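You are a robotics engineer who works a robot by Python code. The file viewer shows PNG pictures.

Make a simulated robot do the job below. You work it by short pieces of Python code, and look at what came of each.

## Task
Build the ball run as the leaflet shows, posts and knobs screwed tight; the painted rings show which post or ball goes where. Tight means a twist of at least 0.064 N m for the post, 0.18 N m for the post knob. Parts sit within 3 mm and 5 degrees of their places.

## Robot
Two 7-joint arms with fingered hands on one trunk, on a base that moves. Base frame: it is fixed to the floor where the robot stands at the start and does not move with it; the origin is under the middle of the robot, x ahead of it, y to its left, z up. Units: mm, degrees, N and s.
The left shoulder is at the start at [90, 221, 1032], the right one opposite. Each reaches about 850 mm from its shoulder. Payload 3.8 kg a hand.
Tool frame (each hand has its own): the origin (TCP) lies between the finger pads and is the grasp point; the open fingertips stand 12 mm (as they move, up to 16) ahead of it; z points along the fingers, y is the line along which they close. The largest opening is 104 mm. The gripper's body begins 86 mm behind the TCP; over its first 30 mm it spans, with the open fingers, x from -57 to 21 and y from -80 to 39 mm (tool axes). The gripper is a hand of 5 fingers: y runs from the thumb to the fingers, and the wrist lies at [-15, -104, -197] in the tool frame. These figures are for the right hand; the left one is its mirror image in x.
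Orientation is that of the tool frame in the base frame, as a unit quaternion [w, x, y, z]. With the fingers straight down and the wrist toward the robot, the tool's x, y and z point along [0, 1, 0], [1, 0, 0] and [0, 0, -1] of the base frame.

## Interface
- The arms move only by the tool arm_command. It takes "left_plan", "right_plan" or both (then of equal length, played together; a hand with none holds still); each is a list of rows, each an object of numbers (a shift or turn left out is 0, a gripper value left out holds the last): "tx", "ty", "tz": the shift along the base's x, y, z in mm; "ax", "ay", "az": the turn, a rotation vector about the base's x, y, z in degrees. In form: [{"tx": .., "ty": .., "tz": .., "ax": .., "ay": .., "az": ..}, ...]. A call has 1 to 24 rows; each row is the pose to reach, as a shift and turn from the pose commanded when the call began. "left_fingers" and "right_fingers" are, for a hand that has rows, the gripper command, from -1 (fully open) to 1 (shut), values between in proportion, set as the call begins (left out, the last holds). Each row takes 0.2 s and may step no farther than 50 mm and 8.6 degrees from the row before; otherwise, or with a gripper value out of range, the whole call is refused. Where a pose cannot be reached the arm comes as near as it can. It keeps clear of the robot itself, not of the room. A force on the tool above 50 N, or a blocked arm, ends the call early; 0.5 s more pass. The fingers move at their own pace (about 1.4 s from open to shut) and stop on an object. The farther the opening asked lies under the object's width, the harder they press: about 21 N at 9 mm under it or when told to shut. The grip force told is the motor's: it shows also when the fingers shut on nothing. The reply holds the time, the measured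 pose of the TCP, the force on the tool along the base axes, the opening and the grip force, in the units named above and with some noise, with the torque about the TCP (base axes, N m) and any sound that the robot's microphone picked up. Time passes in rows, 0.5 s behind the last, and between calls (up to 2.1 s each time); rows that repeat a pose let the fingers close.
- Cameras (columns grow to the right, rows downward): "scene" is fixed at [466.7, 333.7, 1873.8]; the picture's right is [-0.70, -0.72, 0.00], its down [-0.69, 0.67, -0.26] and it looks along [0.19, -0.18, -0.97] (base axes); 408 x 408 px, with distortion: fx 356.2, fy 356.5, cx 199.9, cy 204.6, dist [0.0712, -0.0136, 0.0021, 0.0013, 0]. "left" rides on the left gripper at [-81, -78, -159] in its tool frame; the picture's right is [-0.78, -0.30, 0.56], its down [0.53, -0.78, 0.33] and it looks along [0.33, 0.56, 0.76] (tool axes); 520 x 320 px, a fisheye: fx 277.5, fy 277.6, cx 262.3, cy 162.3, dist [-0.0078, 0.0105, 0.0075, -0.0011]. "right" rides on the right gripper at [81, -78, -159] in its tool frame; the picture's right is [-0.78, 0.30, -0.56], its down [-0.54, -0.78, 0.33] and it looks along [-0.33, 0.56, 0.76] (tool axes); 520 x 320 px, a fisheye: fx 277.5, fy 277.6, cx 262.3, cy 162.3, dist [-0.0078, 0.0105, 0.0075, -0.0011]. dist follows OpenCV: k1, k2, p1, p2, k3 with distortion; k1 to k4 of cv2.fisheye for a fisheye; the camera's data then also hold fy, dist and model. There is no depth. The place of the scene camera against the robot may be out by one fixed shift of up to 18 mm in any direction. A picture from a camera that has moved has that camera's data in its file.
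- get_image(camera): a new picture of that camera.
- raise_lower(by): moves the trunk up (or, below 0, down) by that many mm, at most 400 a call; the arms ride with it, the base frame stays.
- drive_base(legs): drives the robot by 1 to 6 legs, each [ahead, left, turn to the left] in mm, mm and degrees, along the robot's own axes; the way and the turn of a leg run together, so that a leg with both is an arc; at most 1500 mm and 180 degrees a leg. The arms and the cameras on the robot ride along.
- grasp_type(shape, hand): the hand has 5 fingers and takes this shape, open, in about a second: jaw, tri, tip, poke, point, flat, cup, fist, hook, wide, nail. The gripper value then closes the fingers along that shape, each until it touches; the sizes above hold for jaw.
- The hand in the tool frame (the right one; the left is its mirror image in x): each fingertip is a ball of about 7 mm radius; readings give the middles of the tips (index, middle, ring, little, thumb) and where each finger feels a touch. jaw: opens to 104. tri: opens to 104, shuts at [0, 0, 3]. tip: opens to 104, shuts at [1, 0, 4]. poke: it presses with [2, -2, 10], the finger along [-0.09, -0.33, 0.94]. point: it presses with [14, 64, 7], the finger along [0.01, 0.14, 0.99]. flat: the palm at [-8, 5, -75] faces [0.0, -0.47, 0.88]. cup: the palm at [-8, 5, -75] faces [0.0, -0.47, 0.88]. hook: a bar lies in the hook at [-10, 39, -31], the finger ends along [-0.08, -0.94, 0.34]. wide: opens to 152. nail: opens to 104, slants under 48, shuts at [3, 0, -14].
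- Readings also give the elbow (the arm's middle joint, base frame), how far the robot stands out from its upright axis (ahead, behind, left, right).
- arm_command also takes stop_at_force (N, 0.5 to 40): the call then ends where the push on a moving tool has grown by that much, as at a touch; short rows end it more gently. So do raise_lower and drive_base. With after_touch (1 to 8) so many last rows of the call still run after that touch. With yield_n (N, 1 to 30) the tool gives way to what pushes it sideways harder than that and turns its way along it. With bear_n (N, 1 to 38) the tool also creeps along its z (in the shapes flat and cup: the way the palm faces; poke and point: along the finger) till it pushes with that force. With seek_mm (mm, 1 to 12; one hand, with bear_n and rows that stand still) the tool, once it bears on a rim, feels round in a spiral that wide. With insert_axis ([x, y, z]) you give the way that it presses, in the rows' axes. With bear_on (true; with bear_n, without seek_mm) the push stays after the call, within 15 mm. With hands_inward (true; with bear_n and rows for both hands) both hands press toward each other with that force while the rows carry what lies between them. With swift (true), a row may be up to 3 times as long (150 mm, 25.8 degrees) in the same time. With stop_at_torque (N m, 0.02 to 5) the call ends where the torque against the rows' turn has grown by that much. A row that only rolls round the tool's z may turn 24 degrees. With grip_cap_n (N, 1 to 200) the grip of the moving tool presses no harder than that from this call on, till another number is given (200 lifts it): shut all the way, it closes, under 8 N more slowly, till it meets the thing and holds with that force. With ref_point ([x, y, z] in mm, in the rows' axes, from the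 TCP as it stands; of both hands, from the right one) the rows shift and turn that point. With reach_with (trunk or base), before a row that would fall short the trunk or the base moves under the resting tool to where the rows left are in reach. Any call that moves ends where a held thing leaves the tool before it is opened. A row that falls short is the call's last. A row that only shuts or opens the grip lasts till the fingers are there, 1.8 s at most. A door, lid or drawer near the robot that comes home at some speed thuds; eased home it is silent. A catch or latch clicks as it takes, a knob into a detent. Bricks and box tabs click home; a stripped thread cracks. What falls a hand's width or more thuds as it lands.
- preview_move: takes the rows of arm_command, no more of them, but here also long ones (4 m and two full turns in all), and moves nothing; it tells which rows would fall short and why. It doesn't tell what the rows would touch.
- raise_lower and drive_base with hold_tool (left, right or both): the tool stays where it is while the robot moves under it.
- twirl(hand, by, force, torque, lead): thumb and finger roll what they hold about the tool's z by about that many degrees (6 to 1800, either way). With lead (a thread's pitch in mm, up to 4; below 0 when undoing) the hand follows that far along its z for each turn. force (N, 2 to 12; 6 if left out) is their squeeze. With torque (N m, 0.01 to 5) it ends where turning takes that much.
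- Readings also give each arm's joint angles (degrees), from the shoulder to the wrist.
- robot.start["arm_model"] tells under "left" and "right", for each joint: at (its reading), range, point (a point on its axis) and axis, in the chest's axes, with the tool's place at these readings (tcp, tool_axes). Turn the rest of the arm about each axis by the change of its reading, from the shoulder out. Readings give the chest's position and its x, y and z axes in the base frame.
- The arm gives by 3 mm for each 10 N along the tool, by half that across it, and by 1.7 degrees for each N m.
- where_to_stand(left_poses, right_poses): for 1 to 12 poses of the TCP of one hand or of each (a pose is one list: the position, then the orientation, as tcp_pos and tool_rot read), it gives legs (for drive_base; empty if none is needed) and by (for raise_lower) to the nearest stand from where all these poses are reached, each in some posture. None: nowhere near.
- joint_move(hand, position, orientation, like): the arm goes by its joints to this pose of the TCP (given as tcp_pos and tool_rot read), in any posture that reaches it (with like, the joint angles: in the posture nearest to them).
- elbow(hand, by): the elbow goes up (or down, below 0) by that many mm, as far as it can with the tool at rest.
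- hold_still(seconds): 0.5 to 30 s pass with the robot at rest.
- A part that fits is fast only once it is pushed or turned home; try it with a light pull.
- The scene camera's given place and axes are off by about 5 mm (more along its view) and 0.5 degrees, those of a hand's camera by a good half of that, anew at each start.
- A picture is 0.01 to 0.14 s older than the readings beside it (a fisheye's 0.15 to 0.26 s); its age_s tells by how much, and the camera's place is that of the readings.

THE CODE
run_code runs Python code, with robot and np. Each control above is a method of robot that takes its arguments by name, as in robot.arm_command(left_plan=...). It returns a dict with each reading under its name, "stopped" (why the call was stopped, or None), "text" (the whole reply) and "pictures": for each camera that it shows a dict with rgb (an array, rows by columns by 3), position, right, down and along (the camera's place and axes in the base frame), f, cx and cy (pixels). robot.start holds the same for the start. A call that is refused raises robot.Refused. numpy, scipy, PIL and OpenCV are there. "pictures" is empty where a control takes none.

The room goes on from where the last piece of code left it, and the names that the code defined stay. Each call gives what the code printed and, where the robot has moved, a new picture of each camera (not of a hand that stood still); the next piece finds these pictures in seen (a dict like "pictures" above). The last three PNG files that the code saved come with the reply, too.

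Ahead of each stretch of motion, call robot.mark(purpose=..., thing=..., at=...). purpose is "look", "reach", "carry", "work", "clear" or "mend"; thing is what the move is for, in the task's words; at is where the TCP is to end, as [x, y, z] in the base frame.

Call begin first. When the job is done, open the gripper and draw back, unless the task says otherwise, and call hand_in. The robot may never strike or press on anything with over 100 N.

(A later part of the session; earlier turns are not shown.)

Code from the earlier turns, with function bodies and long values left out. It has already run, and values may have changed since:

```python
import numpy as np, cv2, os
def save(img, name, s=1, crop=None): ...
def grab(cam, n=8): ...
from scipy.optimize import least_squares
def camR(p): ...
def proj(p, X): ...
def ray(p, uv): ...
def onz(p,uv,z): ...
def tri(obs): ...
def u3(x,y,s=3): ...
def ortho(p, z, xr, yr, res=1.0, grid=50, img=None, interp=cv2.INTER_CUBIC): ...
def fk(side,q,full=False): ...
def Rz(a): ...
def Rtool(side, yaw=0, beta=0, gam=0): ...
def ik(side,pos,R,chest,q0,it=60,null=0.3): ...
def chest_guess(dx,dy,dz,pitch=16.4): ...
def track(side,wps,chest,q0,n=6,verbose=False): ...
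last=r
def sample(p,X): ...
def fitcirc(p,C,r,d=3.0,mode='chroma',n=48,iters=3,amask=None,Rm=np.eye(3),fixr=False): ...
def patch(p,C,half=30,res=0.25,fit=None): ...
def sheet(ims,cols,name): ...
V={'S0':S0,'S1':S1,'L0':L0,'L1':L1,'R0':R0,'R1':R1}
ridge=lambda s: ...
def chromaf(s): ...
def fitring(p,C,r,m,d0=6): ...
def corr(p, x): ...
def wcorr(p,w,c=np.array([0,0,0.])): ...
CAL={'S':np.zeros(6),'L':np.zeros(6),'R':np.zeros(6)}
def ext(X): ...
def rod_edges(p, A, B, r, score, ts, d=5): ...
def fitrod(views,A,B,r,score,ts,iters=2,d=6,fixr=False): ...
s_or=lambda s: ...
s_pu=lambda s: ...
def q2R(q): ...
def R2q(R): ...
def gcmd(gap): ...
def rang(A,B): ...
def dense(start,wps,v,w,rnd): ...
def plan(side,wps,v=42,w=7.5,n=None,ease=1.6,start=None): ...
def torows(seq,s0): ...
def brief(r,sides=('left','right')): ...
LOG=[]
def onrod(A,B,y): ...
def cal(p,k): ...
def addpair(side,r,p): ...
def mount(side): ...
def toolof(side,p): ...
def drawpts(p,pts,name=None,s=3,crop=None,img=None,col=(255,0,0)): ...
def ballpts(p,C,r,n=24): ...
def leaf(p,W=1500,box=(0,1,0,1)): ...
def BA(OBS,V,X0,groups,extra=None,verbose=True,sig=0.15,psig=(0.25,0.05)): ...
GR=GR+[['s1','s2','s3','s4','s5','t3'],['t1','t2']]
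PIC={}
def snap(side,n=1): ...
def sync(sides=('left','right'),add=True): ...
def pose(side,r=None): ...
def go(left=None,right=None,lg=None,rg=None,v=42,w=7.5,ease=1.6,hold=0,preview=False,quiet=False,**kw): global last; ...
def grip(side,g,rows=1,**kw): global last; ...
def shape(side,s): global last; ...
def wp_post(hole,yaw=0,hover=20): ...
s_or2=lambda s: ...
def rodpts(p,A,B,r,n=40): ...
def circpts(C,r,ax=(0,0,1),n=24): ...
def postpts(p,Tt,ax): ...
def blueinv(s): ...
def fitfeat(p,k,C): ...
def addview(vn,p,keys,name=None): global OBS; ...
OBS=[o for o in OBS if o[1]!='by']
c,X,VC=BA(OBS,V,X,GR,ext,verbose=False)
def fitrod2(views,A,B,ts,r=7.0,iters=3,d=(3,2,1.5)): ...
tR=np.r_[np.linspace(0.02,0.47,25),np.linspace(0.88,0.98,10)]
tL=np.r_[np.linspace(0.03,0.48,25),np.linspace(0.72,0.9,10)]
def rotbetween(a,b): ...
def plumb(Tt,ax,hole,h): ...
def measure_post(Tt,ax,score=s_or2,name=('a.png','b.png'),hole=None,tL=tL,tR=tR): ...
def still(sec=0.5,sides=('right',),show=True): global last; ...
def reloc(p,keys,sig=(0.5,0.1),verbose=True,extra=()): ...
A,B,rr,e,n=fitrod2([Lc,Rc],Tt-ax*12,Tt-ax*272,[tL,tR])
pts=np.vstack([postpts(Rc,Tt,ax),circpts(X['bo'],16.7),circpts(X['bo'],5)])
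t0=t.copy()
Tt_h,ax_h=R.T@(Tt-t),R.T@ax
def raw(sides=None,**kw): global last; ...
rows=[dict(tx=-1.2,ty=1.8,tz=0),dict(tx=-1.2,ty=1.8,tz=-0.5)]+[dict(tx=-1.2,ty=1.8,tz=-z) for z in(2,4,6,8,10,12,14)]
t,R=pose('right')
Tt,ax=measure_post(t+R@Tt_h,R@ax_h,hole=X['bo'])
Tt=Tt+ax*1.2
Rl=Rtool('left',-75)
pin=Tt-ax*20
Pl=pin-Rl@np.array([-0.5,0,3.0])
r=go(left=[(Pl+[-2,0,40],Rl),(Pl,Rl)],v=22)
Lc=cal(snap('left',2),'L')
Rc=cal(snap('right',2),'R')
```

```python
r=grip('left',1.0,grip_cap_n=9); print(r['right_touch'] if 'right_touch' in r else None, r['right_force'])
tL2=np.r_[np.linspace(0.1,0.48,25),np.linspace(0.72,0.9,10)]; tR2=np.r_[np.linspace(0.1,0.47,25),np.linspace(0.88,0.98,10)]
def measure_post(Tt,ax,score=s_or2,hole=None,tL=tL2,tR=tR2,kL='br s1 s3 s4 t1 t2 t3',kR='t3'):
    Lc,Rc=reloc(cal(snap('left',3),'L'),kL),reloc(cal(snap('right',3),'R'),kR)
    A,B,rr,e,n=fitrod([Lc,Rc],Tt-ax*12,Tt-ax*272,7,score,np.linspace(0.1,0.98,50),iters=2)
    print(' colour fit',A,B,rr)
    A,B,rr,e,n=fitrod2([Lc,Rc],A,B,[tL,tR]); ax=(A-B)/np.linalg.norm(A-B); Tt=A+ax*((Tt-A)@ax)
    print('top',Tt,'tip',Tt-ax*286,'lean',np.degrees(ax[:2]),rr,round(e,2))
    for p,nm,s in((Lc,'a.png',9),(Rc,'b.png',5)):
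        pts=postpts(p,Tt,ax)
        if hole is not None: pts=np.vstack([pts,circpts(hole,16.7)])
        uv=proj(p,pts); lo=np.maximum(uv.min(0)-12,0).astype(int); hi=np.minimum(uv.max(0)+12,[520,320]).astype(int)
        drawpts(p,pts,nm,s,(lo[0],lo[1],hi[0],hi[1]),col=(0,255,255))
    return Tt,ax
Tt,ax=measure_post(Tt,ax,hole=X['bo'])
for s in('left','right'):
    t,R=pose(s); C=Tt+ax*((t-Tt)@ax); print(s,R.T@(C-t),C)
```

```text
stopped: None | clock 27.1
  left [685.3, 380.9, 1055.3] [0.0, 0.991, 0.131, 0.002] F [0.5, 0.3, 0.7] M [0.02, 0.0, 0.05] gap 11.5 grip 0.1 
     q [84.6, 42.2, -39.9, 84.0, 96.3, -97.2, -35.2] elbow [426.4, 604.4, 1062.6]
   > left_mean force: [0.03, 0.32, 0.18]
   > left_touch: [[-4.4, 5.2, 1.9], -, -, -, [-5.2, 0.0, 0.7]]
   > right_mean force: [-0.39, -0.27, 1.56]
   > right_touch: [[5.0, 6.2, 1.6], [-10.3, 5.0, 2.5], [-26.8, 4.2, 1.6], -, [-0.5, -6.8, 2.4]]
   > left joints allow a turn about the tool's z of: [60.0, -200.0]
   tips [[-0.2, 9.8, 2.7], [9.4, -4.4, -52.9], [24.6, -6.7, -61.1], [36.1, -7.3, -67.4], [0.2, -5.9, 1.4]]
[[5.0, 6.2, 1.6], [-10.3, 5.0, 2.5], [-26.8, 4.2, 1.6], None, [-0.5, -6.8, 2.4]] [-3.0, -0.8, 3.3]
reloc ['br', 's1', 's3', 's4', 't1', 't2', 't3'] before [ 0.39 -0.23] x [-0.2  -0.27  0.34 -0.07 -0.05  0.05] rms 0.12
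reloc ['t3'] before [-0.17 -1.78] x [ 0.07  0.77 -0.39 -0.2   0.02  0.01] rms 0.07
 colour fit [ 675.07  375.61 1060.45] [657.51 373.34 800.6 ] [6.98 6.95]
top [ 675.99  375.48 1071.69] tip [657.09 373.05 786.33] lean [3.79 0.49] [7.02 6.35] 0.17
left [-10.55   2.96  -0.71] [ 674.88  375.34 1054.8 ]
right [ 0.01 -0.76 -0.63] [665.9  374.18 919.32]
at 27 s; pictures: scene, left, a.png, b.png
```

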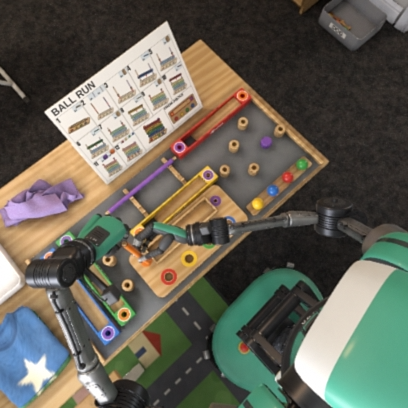

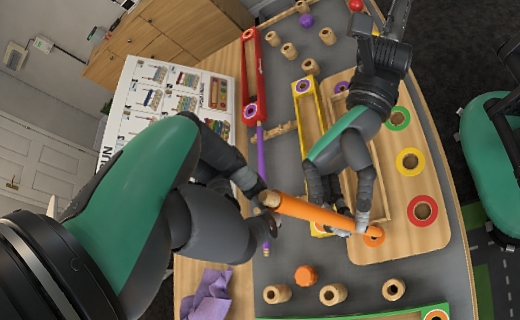

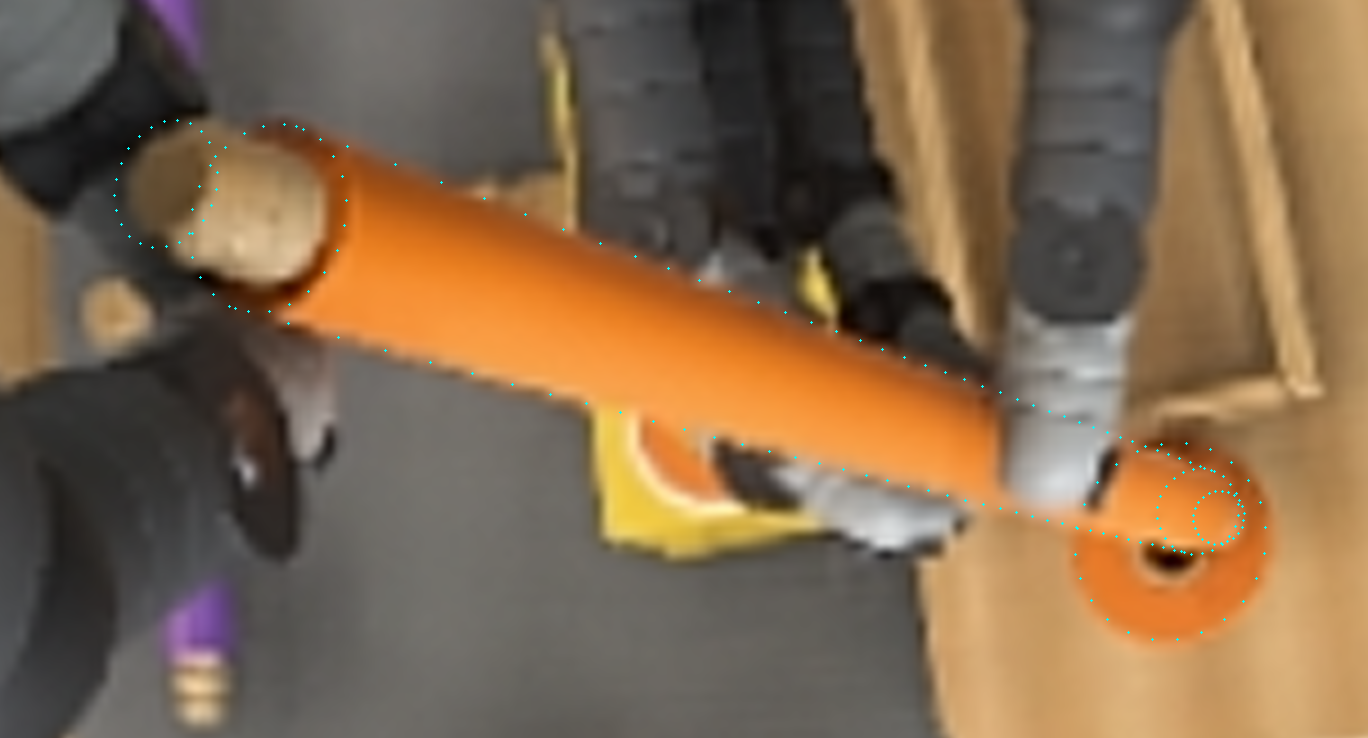

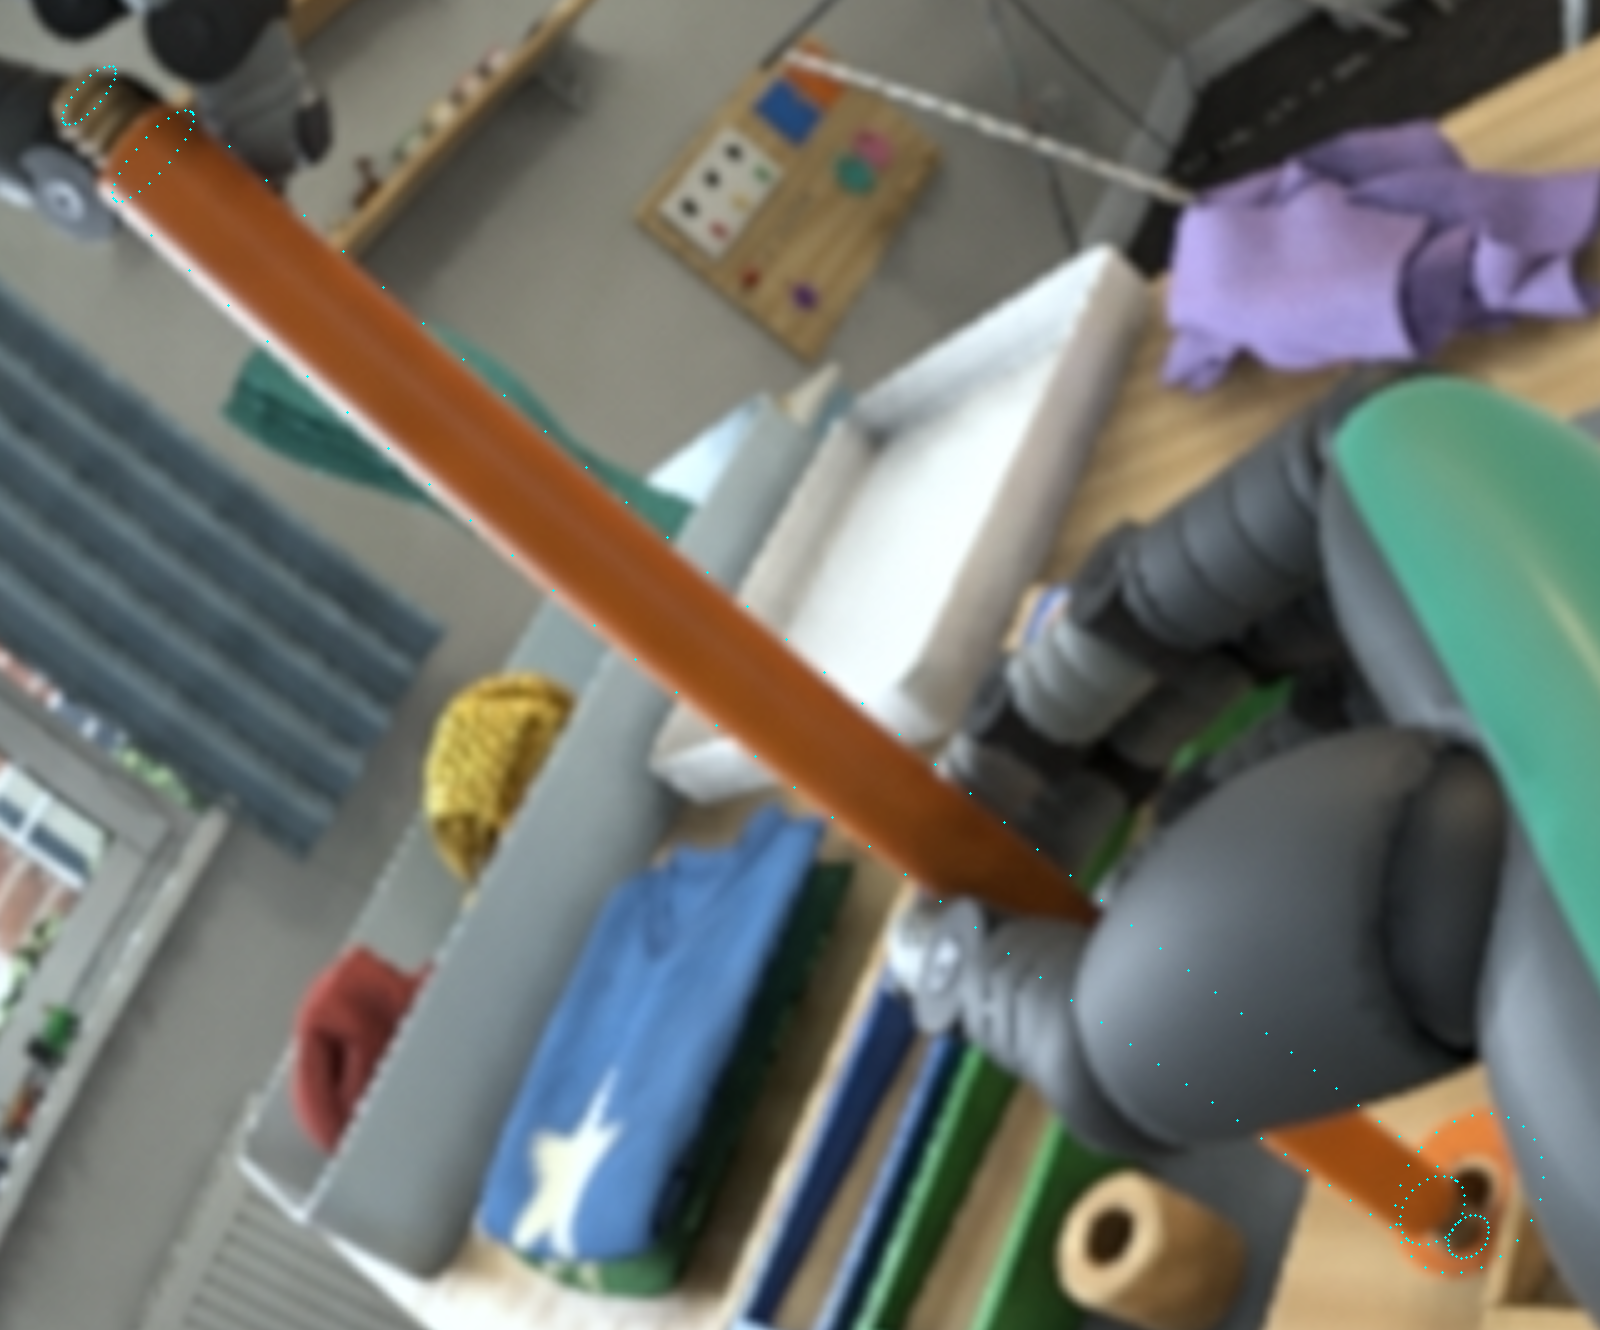

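```python
robot.mark(purpose="mend", thing="orange post", at=[675,375,1055])
r=raw(left_plan=[dict(tx=0)]*3,right_plan=[dict(tx=0)]*3,left_fingers=gcmd(26),grip_cap_n=8)
print(r['right_fingertips'])
Tt,ax=measure_post(Tt,ax,hole=X['bo'])
for s in('left','right'):
    t,R=pose(s); C=Tt+ax*((t-Tt)@ax); print(s,R.T@(C-t),C)
```

```text
stopped: stopped in row 3 (right hand): the held thing left the tool; the commanded pose is now the measured one | clock 28.6
  left [685.4, 380.9, 1055.2] [0.0, 0.991, 0.131, 0.002] F [-0.4, -0.8, 0.4] M [0.0, 0.01, 0.0] gap 26.2 grip 0.1 
     q [84.7, 42.2, -39.9, 84.1, 96.3, -97.2, -35.2] elbow [426.4, 604.4, 1062.6]
  right [665.4, 375.8, 917.4] [-0.471, 0.517, 0.53, 0.48] F [0.4, 0.2, -0.5] M [0.01, -0.02, -0.04] gap 1.6 grip 3.4 
     q [44.8, 17.1, -56.5, 97.1, 21.1, -16.4, 101.9] elbow [378.0, -83.4, 875.5]
   > left_mean force: [-0.04, -0.18, 0.09]
   > right_mean force: [-0.28, -0.19, 2.01]
   > left joints allow a turn about the tool's z of: [60.0, -200.0]
   > right joints allow a turn about the tool's z of: [170.0, -130.0]
   > stopped in row 3 (right hand): the held thing left the tool; the commanded pose is now the measured one
  at left [ 684.47  380.89 1054.15]
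  at right [666.45 375.48 917.01]
[[5.5, 5.1, 3.9], [-11.5, 5.2, 4.6], [-27.8, 5.1, 0.6], [-42.0, 4.3, -12.9], [-0.5, -11.2, 2.5]]
reloc ['br', 's1', 's3', 's4', 't1', 't2', 't3'] before [ 0.45 -0.23] x [-0.27 -0.29  0.29 -0.07 -0.06  0.04] rms 0.11
reloc ['t3'] before [-0.06 -0.52] x [ 0.02  0.23 -0.11 -0.06  0.01  0.  ] rms 0.02
 colour fit [ 680.9   406.18 1059.99] [660.88 371.12 799.9 ] [8.05 4.65]
top [ 683.62  409.43 1066.18] tip [657.85 369.44 784.16] lean [5.16 8.01] [7.57 7.06] 0.52
left [  4.61 -26.03   3.54] [ 682.2   407.23 1050.63]
right [-0.95  3.4  12.63] [669.8  387.98 914.93]
at 29 s; pictures: scene, right, left, a.png, b.png
```

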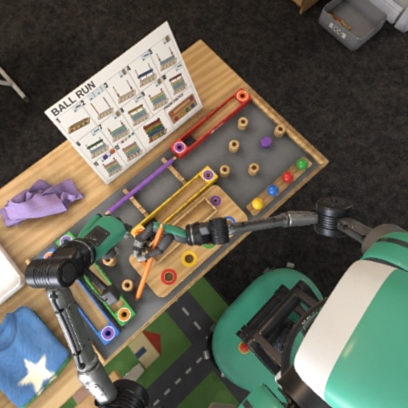

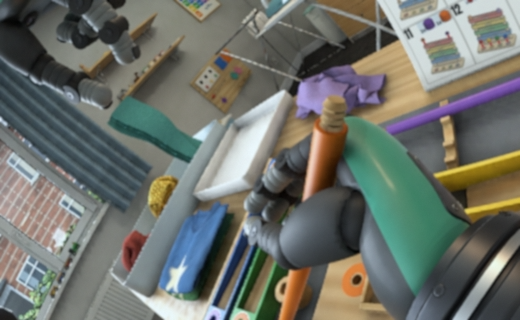

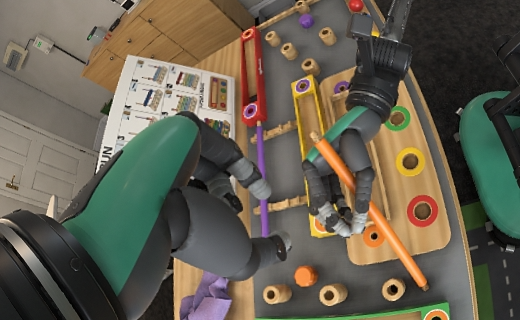

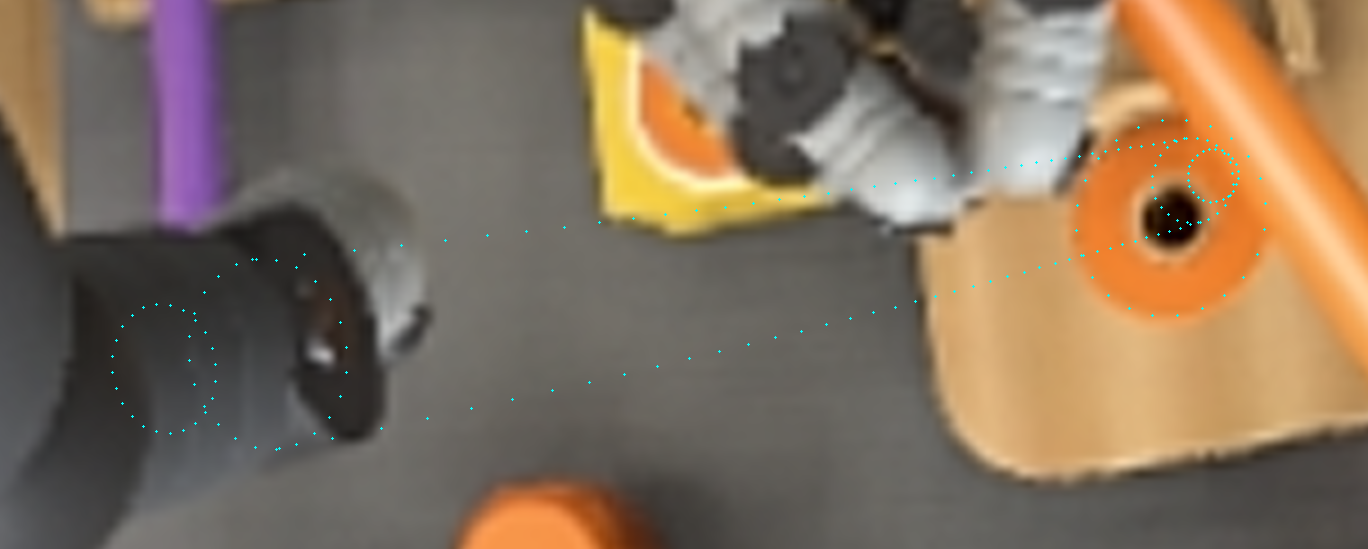

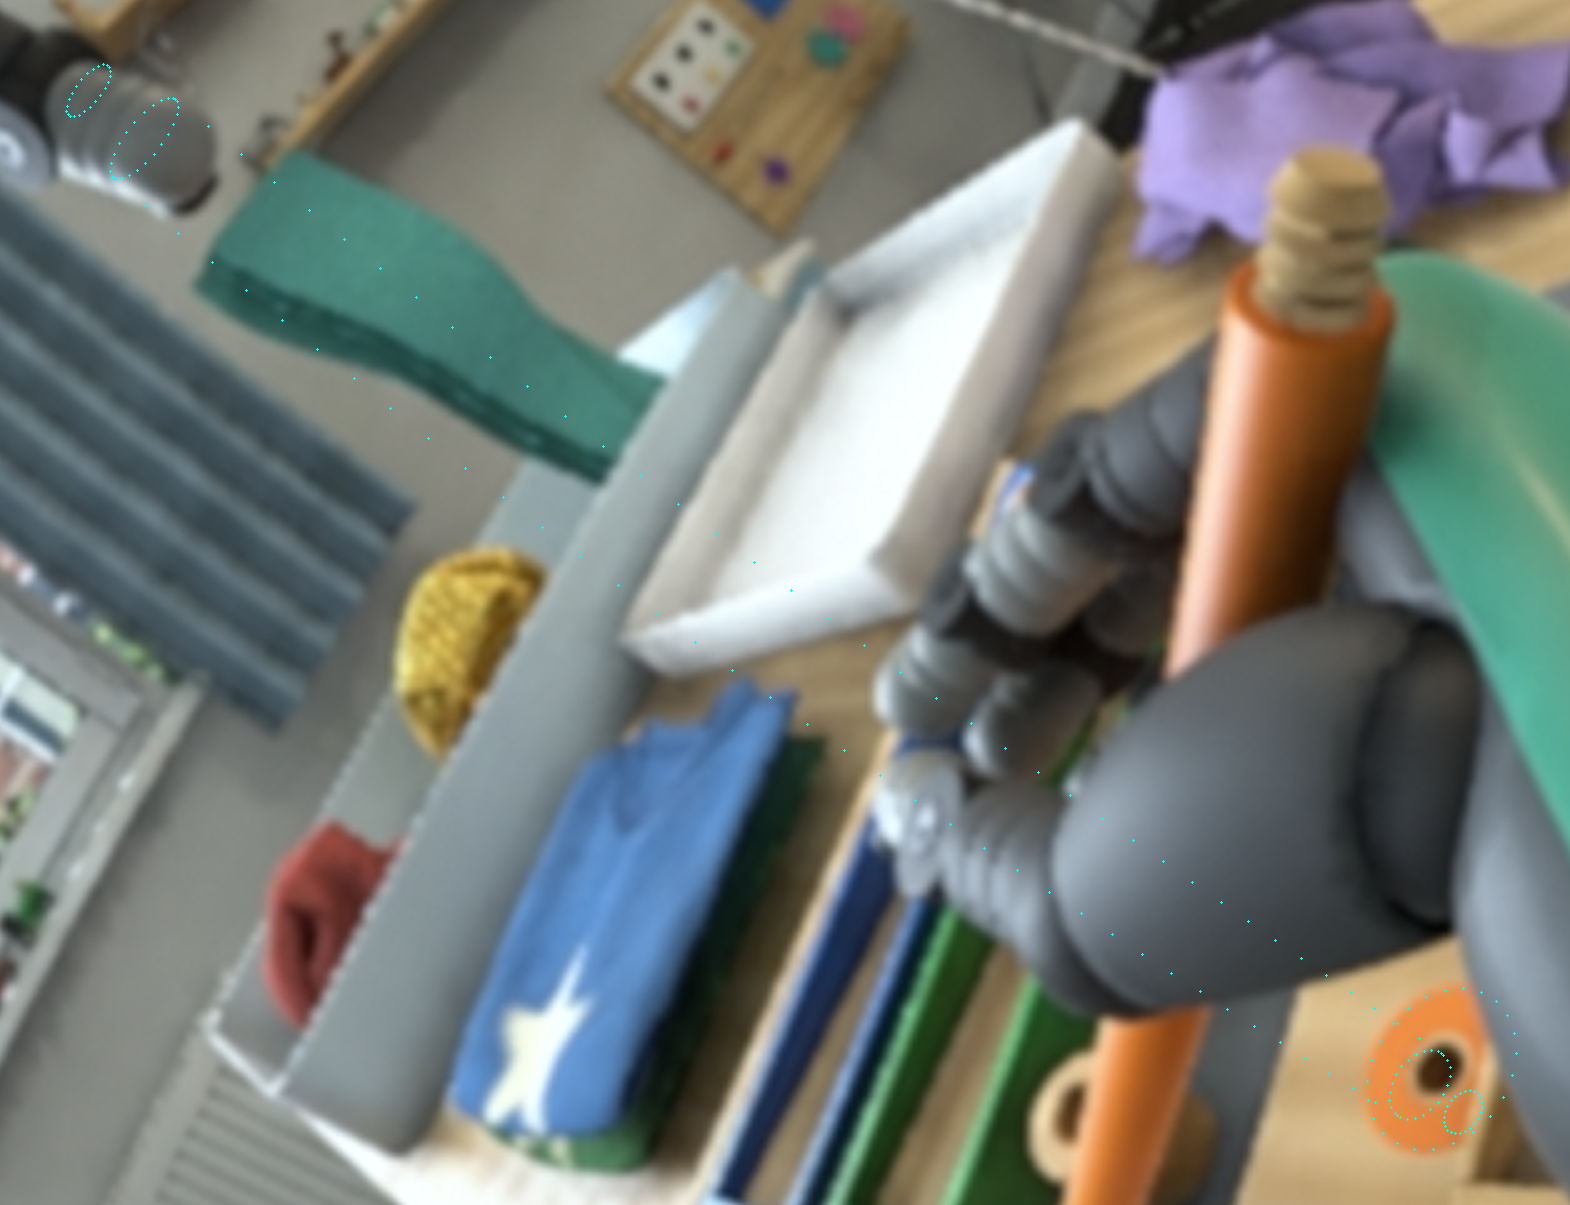

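```python
L6=snap('left',4); R6=snap('right',4); S6=grab('scene',4)
L6c=reloc(cal(L6,'L'),'br s1 s3 s4 t1 t2 bo'); R6c=reloc(cal(R6,'R'),'bo'); S6c=cal(S6,'S')
save(L6['rgb'],'a.png',6,(260,100,480,320)); save(S6['rgb'],'b.png',10,(100,200,220,320))
top,e=tri([(L6c,(313.3,134.3)),(R6c,(336,101.5))]); print(top,e)
for z in(766,770,775): print(onz(L6c,(427,289),z))
print(last['clock'],L6['age_s'],R6['age_s'])
```

```text
reloc ['br', 's1', 's3', 's4', 't1', 't2', 'bo'] before [ 0.44 -0.23] x [-0.24 -0.25  0.35 -0.07 -0.06  0.05] rms 0.1
reloc ['bo'] before [-0.04 -0.45] x [ 0.01  0.2  -0.1  -0.04  0.01  0.01] rms 0.01
[673.45 278.52 962.7 ] [array([-0.7, -0.4]), array([-0.4,  2.2])]
[602.07 473.36 766.  ]
[601.95 473.   770.  ]
[601.8  472.55 775.  ]
28.6 0.177 0.184
at 29 s; pictures: a.png, b.png
```

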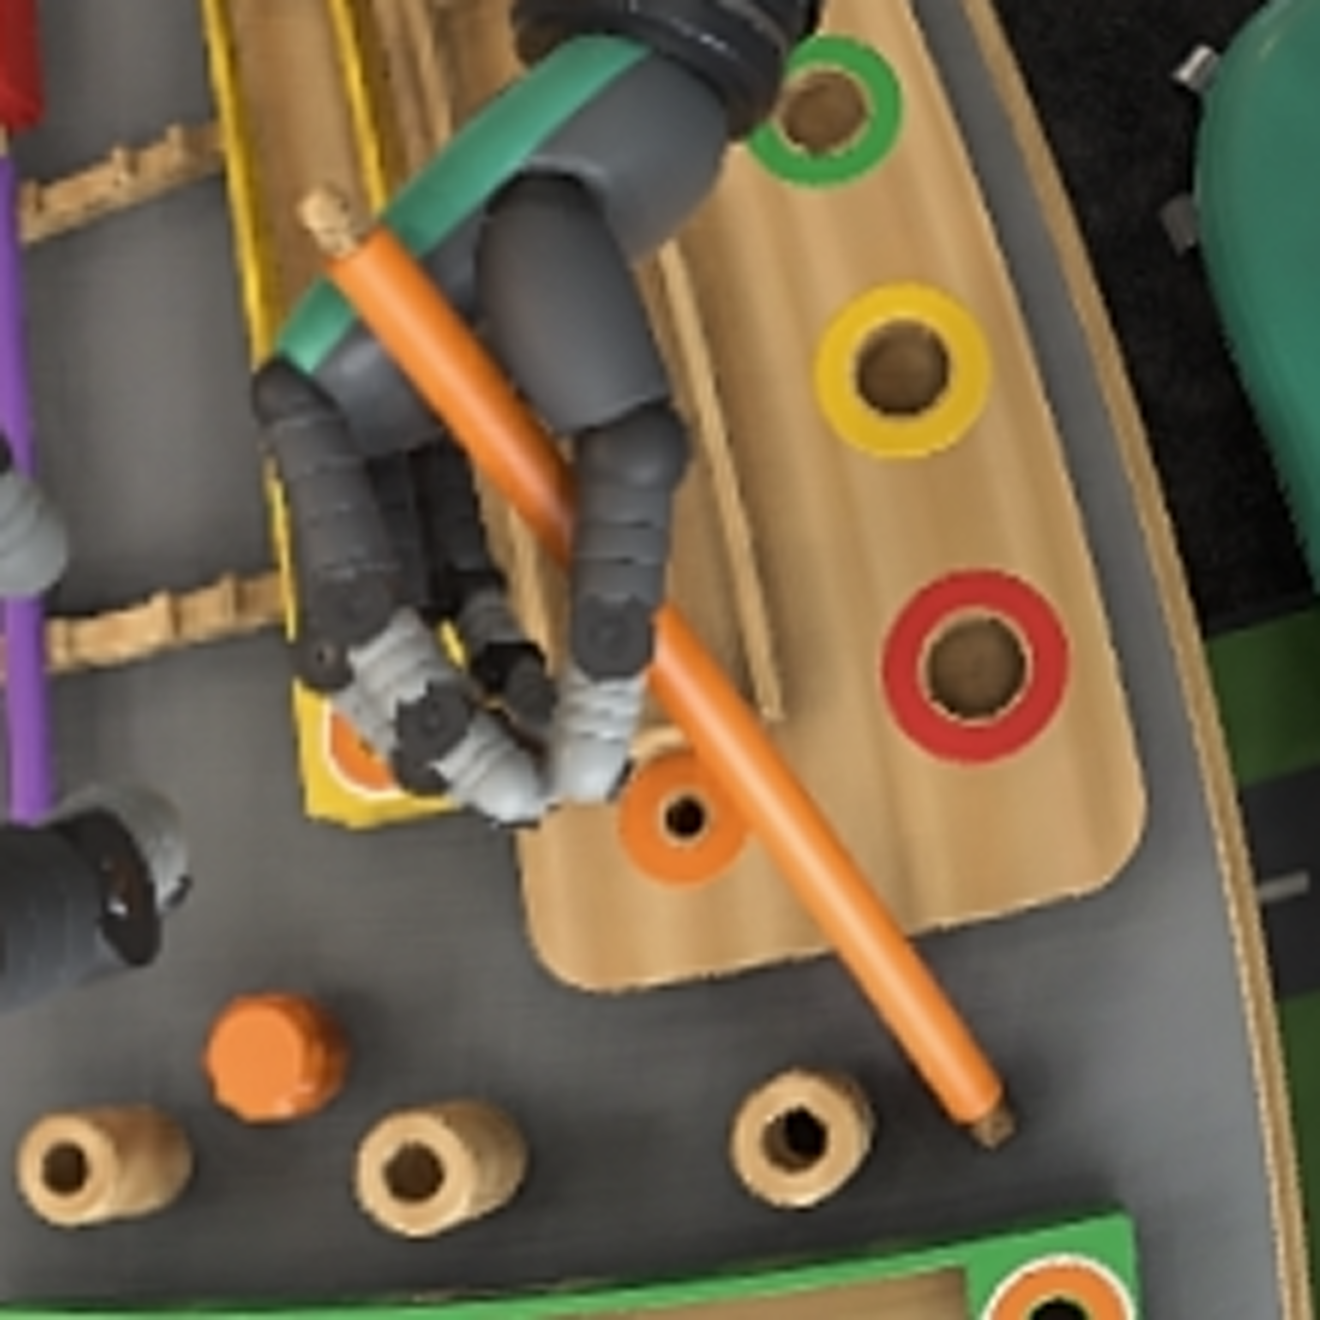

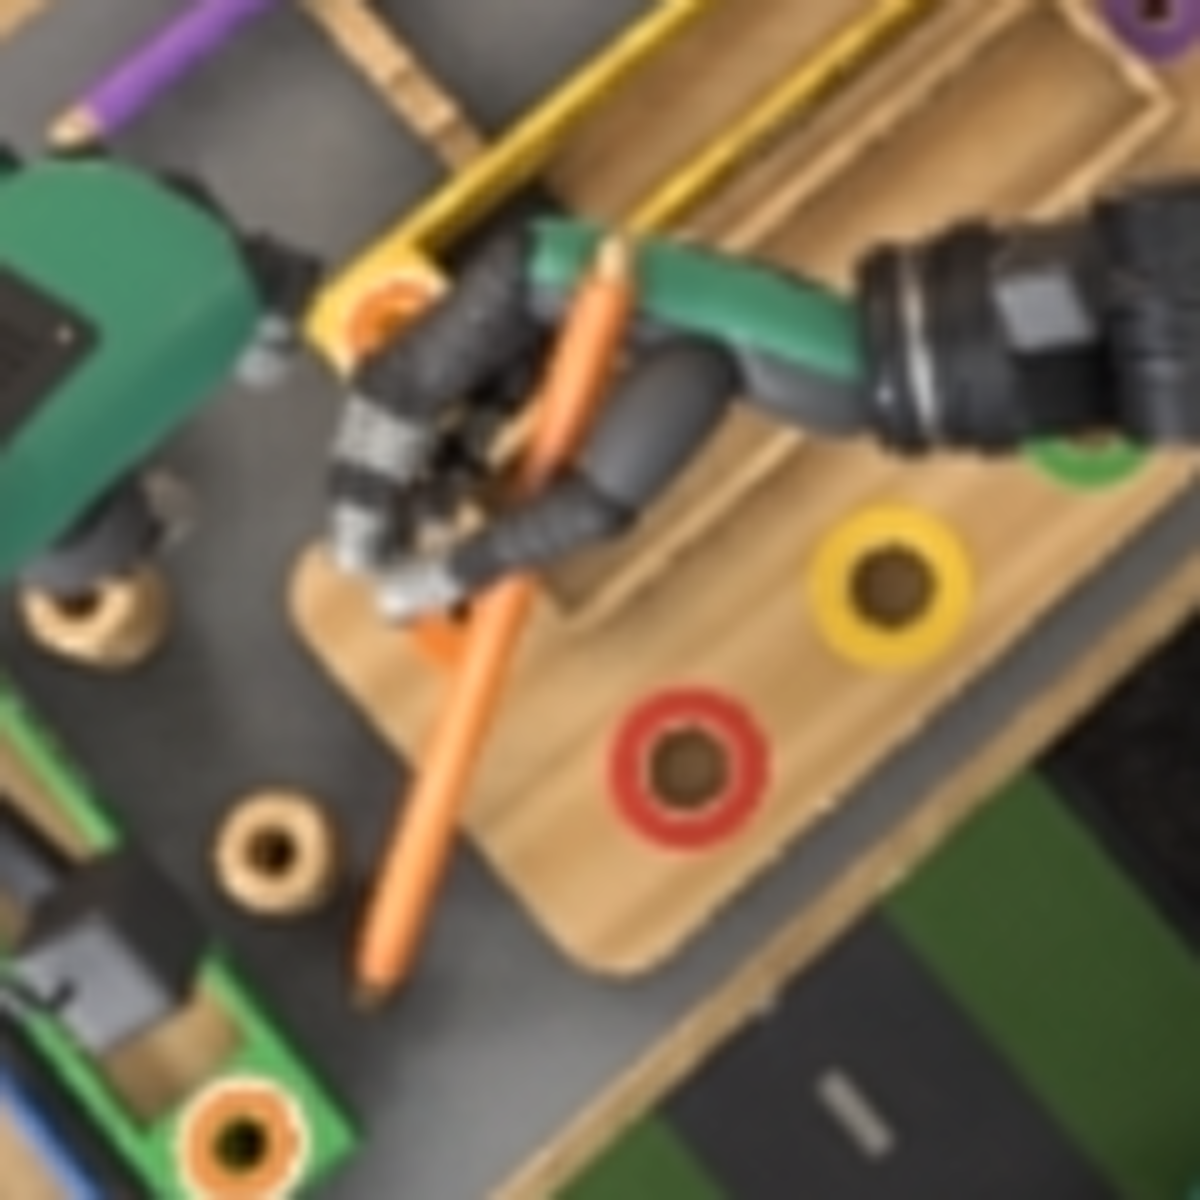

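```python
foot=np.array([602,473,769.]); ax=(top-foot)/np.linalg.norm(top-foot)
A,B,rr,e,n=fitrod([L6c,R6c,S6c],top-ax*12,top-ax*272,7,s_or2,np.linspace(0.03,0.97,50),iters=3); print(A,B,rr,e,n)
ax=(A-B)/np.linalg.norm(A-B); Tt=A+ax*((top-A)@ax); foot=Tt-ax*286; print(Tt,foot,ax,np.degrees(np.arccos(ax[2])))
t,R=pose('right')
for s in(20,40,60,80,100): print(s,R.T@(Tt-ax*s-t))
h=np.r_[ax[:2],0]; h/=np.linalg.norm(h)
cpt=Tt-ax*55
def ladder(el,L): return foot+L*(np.cos(np.radians(el))*h+np.sin(np.radians(el))*np.array([0,0,1.]))-cpt
WR=[(t+ladder(55,225),R),(t+ladder(66,205),R),(t+ladder(76,175),R)]
print([w[0] for w in WR])
axn=np.cos(np.radians(76))*h+np.sin(np.radians(76))*np.array([0,0,1.]); topn=foot+286*axn; print(topn)
Rl=rotbetween(np.array([0,0,1.]),axn)@Rtool('left',-60)
tl,_=pose('left')
WL=[(tl+[0,0,30],Rtool('left',-72)),(topn+axn*40,Rl)]
go(left=WL,right=WR,preview=True); go(left=WL+[(topn-axn*17,Rl)],preview=True)
```

```text
[670.11 287.03 954.91] [606.43 464.08 775.44] [7.07 7.27 7.91] 0.21470909365191293 [74, 52, 76]
[673.05 278.87 963.19] [603.   473.6  765.79] [ 0.24 -0.68  0.69] 46.35269870952436
20 [ 24.24   1.78 -85.72]
40 [ 11.91  -3.32 -70.82]
60 [ -0.41  -8.42 -55.91]
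80 [-12.73 -13.52 -41.  ]
100 [-25.05 -18.61 -26.1 ]
[array([653.55, 411.33, 941.87]), array([638.09, 454.3 , 944.84]), array([624.2 , 492.93, 927.37])]
[ 626.42  408.5  1043.29]
5 rows; every row is in reach
left fingertips at the last pose, as now bent (base frame): [[639.0, 382.0, 1074.0], [639.0, 396.0, 1129.0], [652.0, 404.0, 1140.0], [662.0, 409.0, 1146.0], [619.0, 417.0, 1085.0]]
right fingertips at the last pose, as now bent (base frame): [[628.0, 498.0, 934.0], [628.0, 496.0, 917.0], [629.0, 490.0, 900.0], [629.0, 477.0, 886.0], [611.0, 496.0, 927.0]]
7 rows; every row is in reach
left fingertips at the last pose, as now bent (base frame): [[635.0, 395.0, 1018.0], [634.0, 409.0, 1074.0], [648.0, 417.0, 1084.0], [657.0, 422.0, 1091.0], [614.0, 430.0, 1029.0]]
at 29 s; pictures: scene
```

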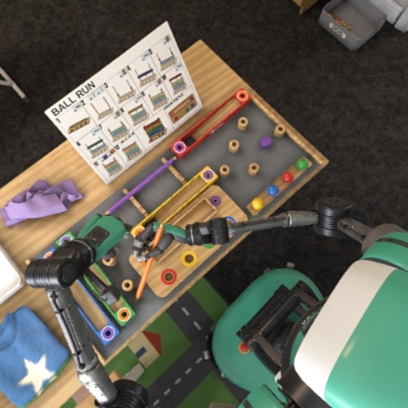

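```python
cpt=Tt-ax*28
WR=[(t+ladder(55,248),R),(t+ladder(66,226),R),(t+ladder(76,192),R)]
print([w[0] for w in WR])
WL=[(tl+[0,0,30],Rtool('left',-72)),(topn+axn*45,Rl)]
robot.mark(purpose="mend", thing="orange post", at=WR[-1][0].round().tolist())
r=go(left=WL,right=WR,v=14,lg=gcmd(40))
L7=snap('left',3); R7=snap('right',3); save(L7['rgb'],'a.png',3); save(R7['rgb'],'b.png',3)
```

```text
[array([651.41, 417.3 , 942.08]), array([634.37, 464.65, 945.39]), array([618.98, 507.44, 925.23])]
stopped: None | clock 31.7
  left [629.3, 397.5, 1087.8] [-0.119, 0.959, 0.256, -0.01] F [-0.1, 1.1, 0.3] M [-0.02, 0.02, -0.04] gap 38.1 grip 0.1 
     q [94.0, 48.2, -47.2, 96.8, 93.4, -104.3, -12.8] elbow [413.3, 622.8, 1095.8]
  right [616.6, 507.7, 925.6] [-0.471, 0.517, 0.53, 0.48] F [0.6, 0.2, 0.2] M [0.0, 0.02, -0.02] gap 0.0 grip 7.9 
     q [41.5, -5.2, -59.4, 85.9, -4.3, -22.0, 113.2] elbow [364.2, 32.4, 861.4]
   > left joints allow a turn about the tool's z of: [70.0, -170.0]
   > right joints allow a turn about the tool's z of: [70.0, -80.0]
  at left [ 629.34  397.34 1088.54] err [-0.76 -0.91  1.58] [-0.32  0.   -0.18]
  at right [617.25 505.89 925.3 ] err [-1.73 -1.55  0.07] [ 0.02  0.12 -0.1 ]
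at 32 s; pictures: scene, right, left, a.png, b.png
```

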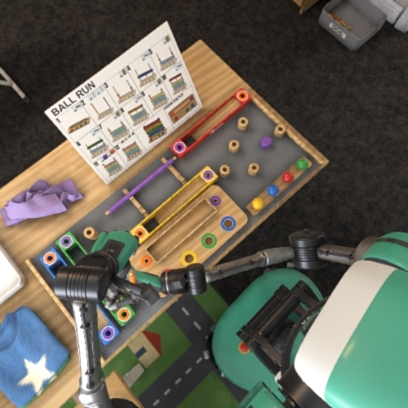

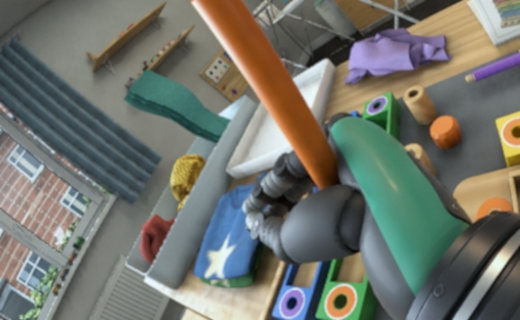

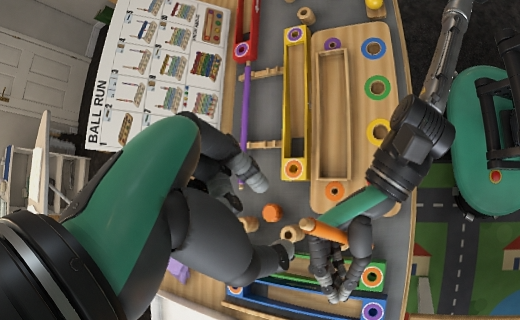

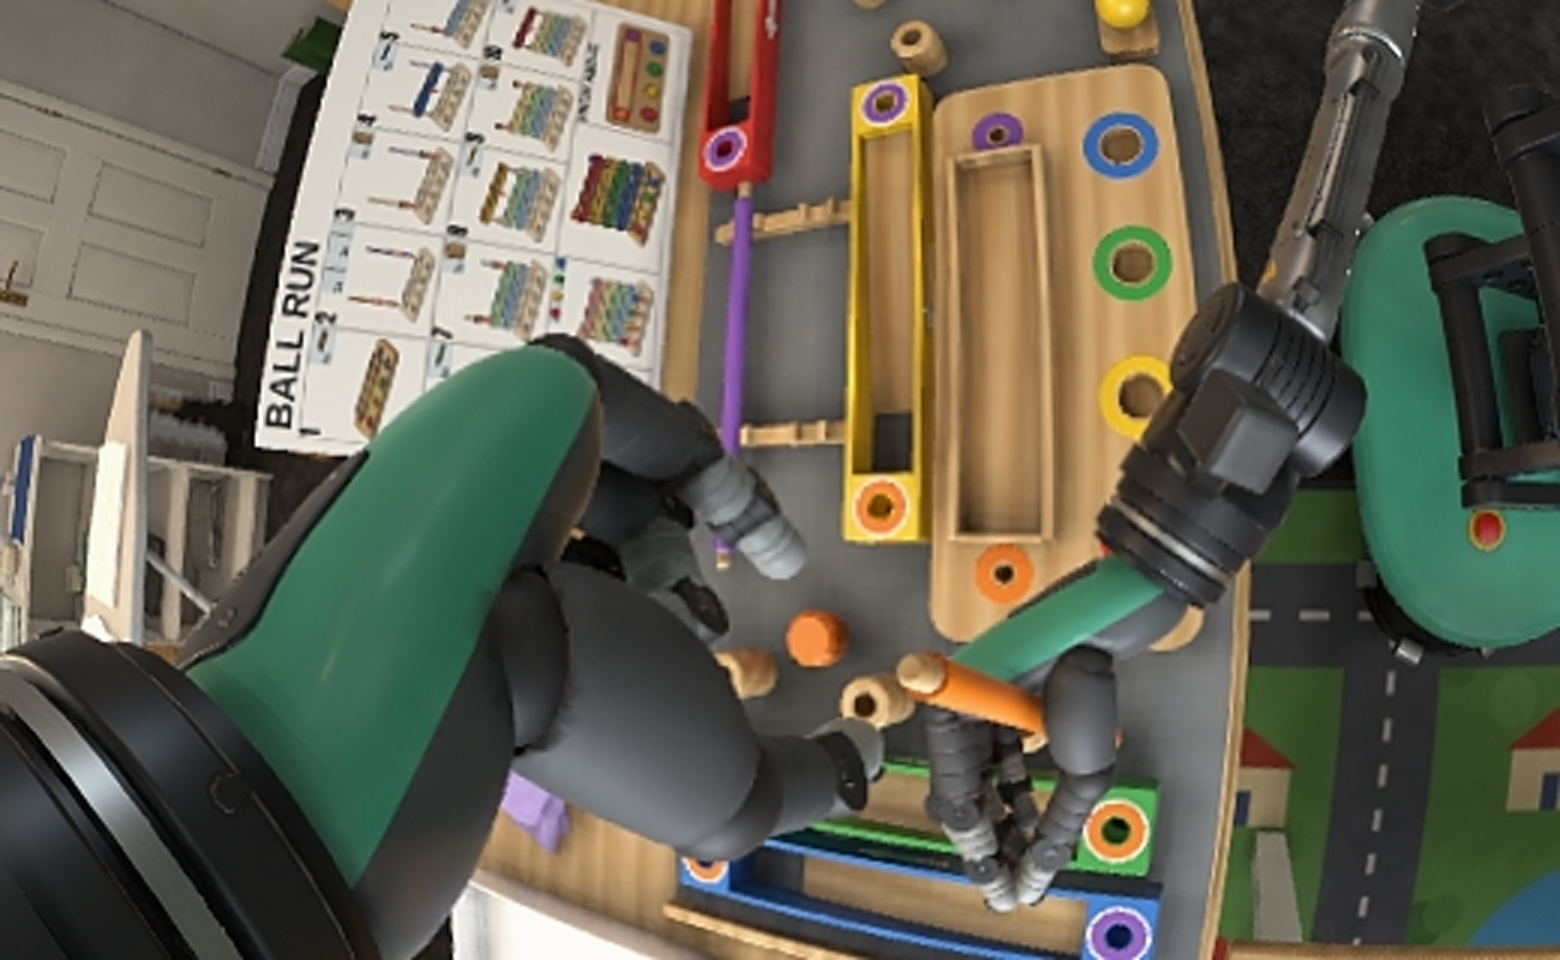

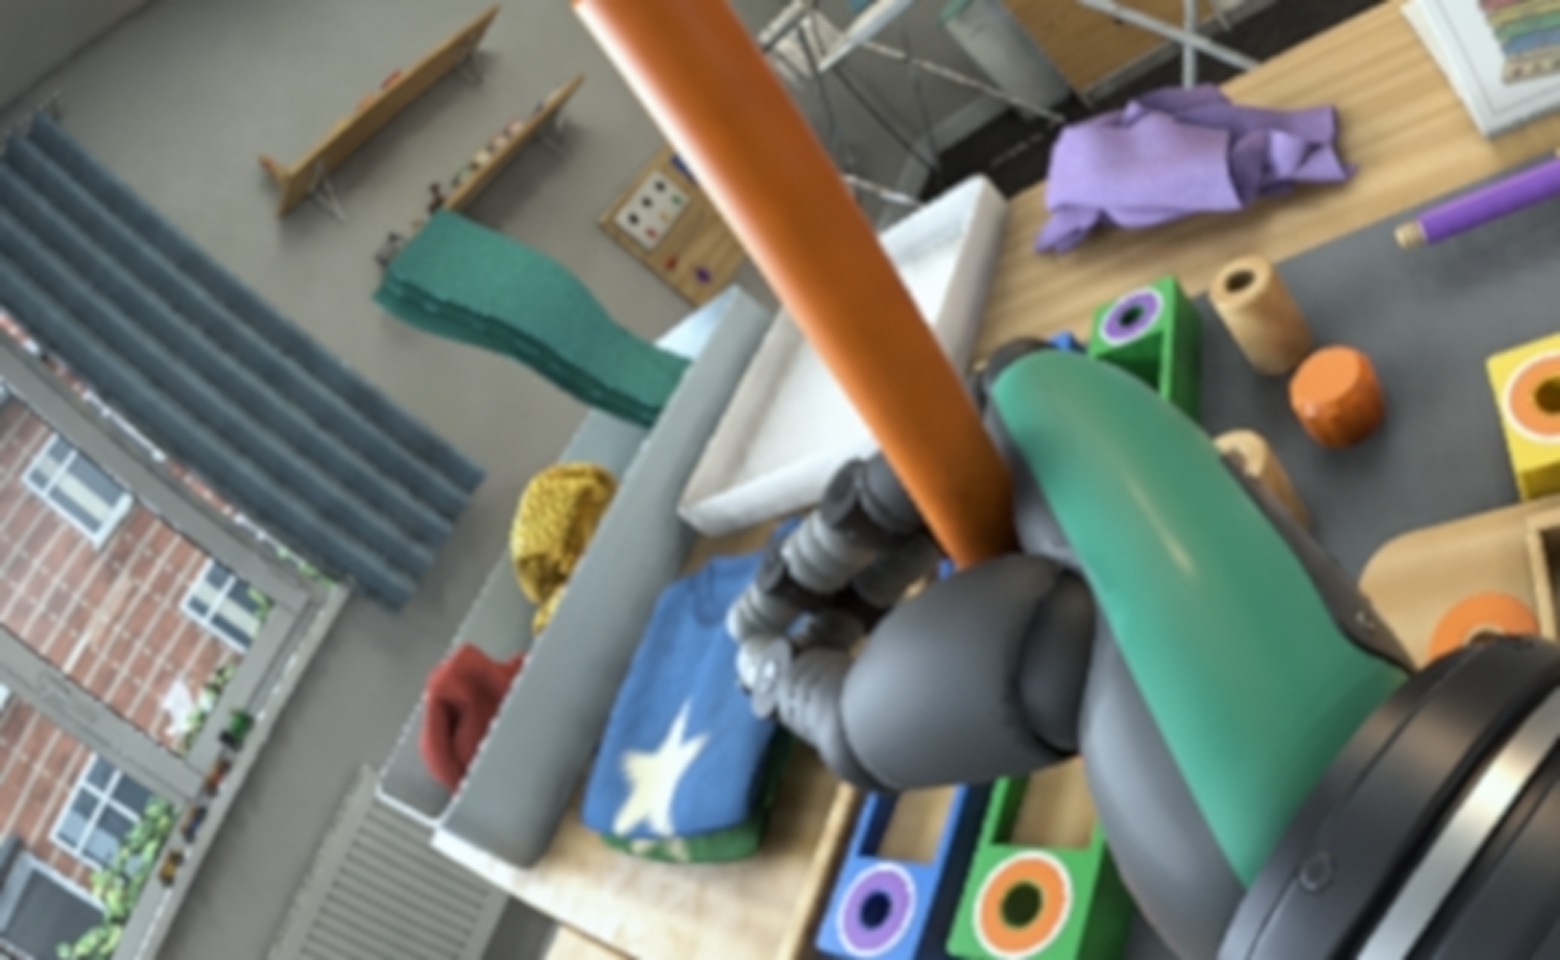

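```python
ims=addview('L7',L7,'bo bb bg rp s1 t2 go up')+addview('R7',R7,'go up gp t1'); sheet(ims,6,'c.png')
c,X,VC=BA(OBS,V,X,GR,ext,verbose=False); CAL.update(c); print(c, X['bo'],X['bp'])
for v in VC: 
    print(v,(VC[v]['position']-cal(V[v],v[0])['position']),end='; ')
L7c,R7c=VC['L7'],VC['R7']
d=ray(L7c,u3(910,668))[0]; o=L7c['position']
s=least_squares(lambda s:np.linalg.norm(o+d*s[0]-foot)-286,[200]).x[0]; top=o+d*s; ax=(top-foot)/286; print(top,ax)
A,B,rr,e,n=fitrod([L7c,R7c],top-ax*12,top-ax*272,7,s_or2,np.linspace(0.02,0.36,40),iters=3); print(A,B,rr,e,n)
ax=(A-B)/np.linalg.norm(A-B); Tt=A+ax*((top-A)@ax); print(Tt,Tt-ax*286,ax)
drawpts(L7c,postpts(L7c,Tt,ax),'a.png',10,(280,200,400,270),col=(0,255,255)); drawpts(R7c,postpts(R7c,Tt,ax),'b.png',3,col=(0,255,255));
```

```text
L7 bo [-1.72 -0.42] 17.09 0.13 48
L7 bb [-1.69 -0.59] 22.89 0.12 48
L7 bg [-1.66 -0.63] 22.92 0.1 48
L7 rp [-1.01 -0.91] 17.15 0.23 45
L7 s1 [-1.43 -1.98] 7.37 0.2 48
L7 t2 [-1.77  0.04] 7.1 0.22 48
L7 go [-2.04 -0.01] 17.44 0.11 48
code10:2: RuntimeWarning: All-NaN slice encountered
  ridge=lambda s: np.cumsum(s.min(-1)-np.nanmin(s.min(-1),axis=1,keepdims=True),axis=1)
L7 up [-1.93  0.22] 17.35 0.1 35
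R7 go [-1.37 -0.53] 17.52 0.09 41
R7 up [-1.27 -0.37] 17.05 0.1 45
R7 gp [ 0.69 -0.53] 17.06 0.23 47
R7 t1 [-0.62 -0.47] 6.69 0.35 48
{'S': array([-0.  ,  5.01,  9.74,  0.08, -0.37, -0.23]), 'L': array([-0.33, -0.92,  3.79, -0.27,  0.12, -0.06]), 'R': array([-0.1 , -0.88,  3.79,  0.02,  0.02, -0.2 ])} [665.67 374.59 786.98] [654.91  94.85 787.01]
L0 [ 1.57 -1.32  0.02]; L1 [-0.35  0.   -0.03]; L5 [-0.26 -0.04  0.23]; L7 [ 0.39 -0.13 -0.31]; R0 [ 1.6  -1.4   0.08]; R1 [-0.04 -0.22  0.24]; R2 [-0.08  0.28 -0.14]; R5 [ 0.03 -0.03 -0.03]; R7 [ 0.28  0.16 -0.06]; S0 [0. 0. 0.]; S1 [0. 0. 0.]; [ 621.2   406.87 1043.3 ] [ 0.06 -0.23  0.97]
[ 621.7   409.82 1031.61] [601.19 470.67 779.63] [7.14 6.92] 0.1431878140053482 [80, 74]
[ 622.65  407.02 1043.22] [600.08 473.94 766.07] [ 0.08 -0.23  0.97]
at 32 s; pictures: c.png, a.png, b.png
```

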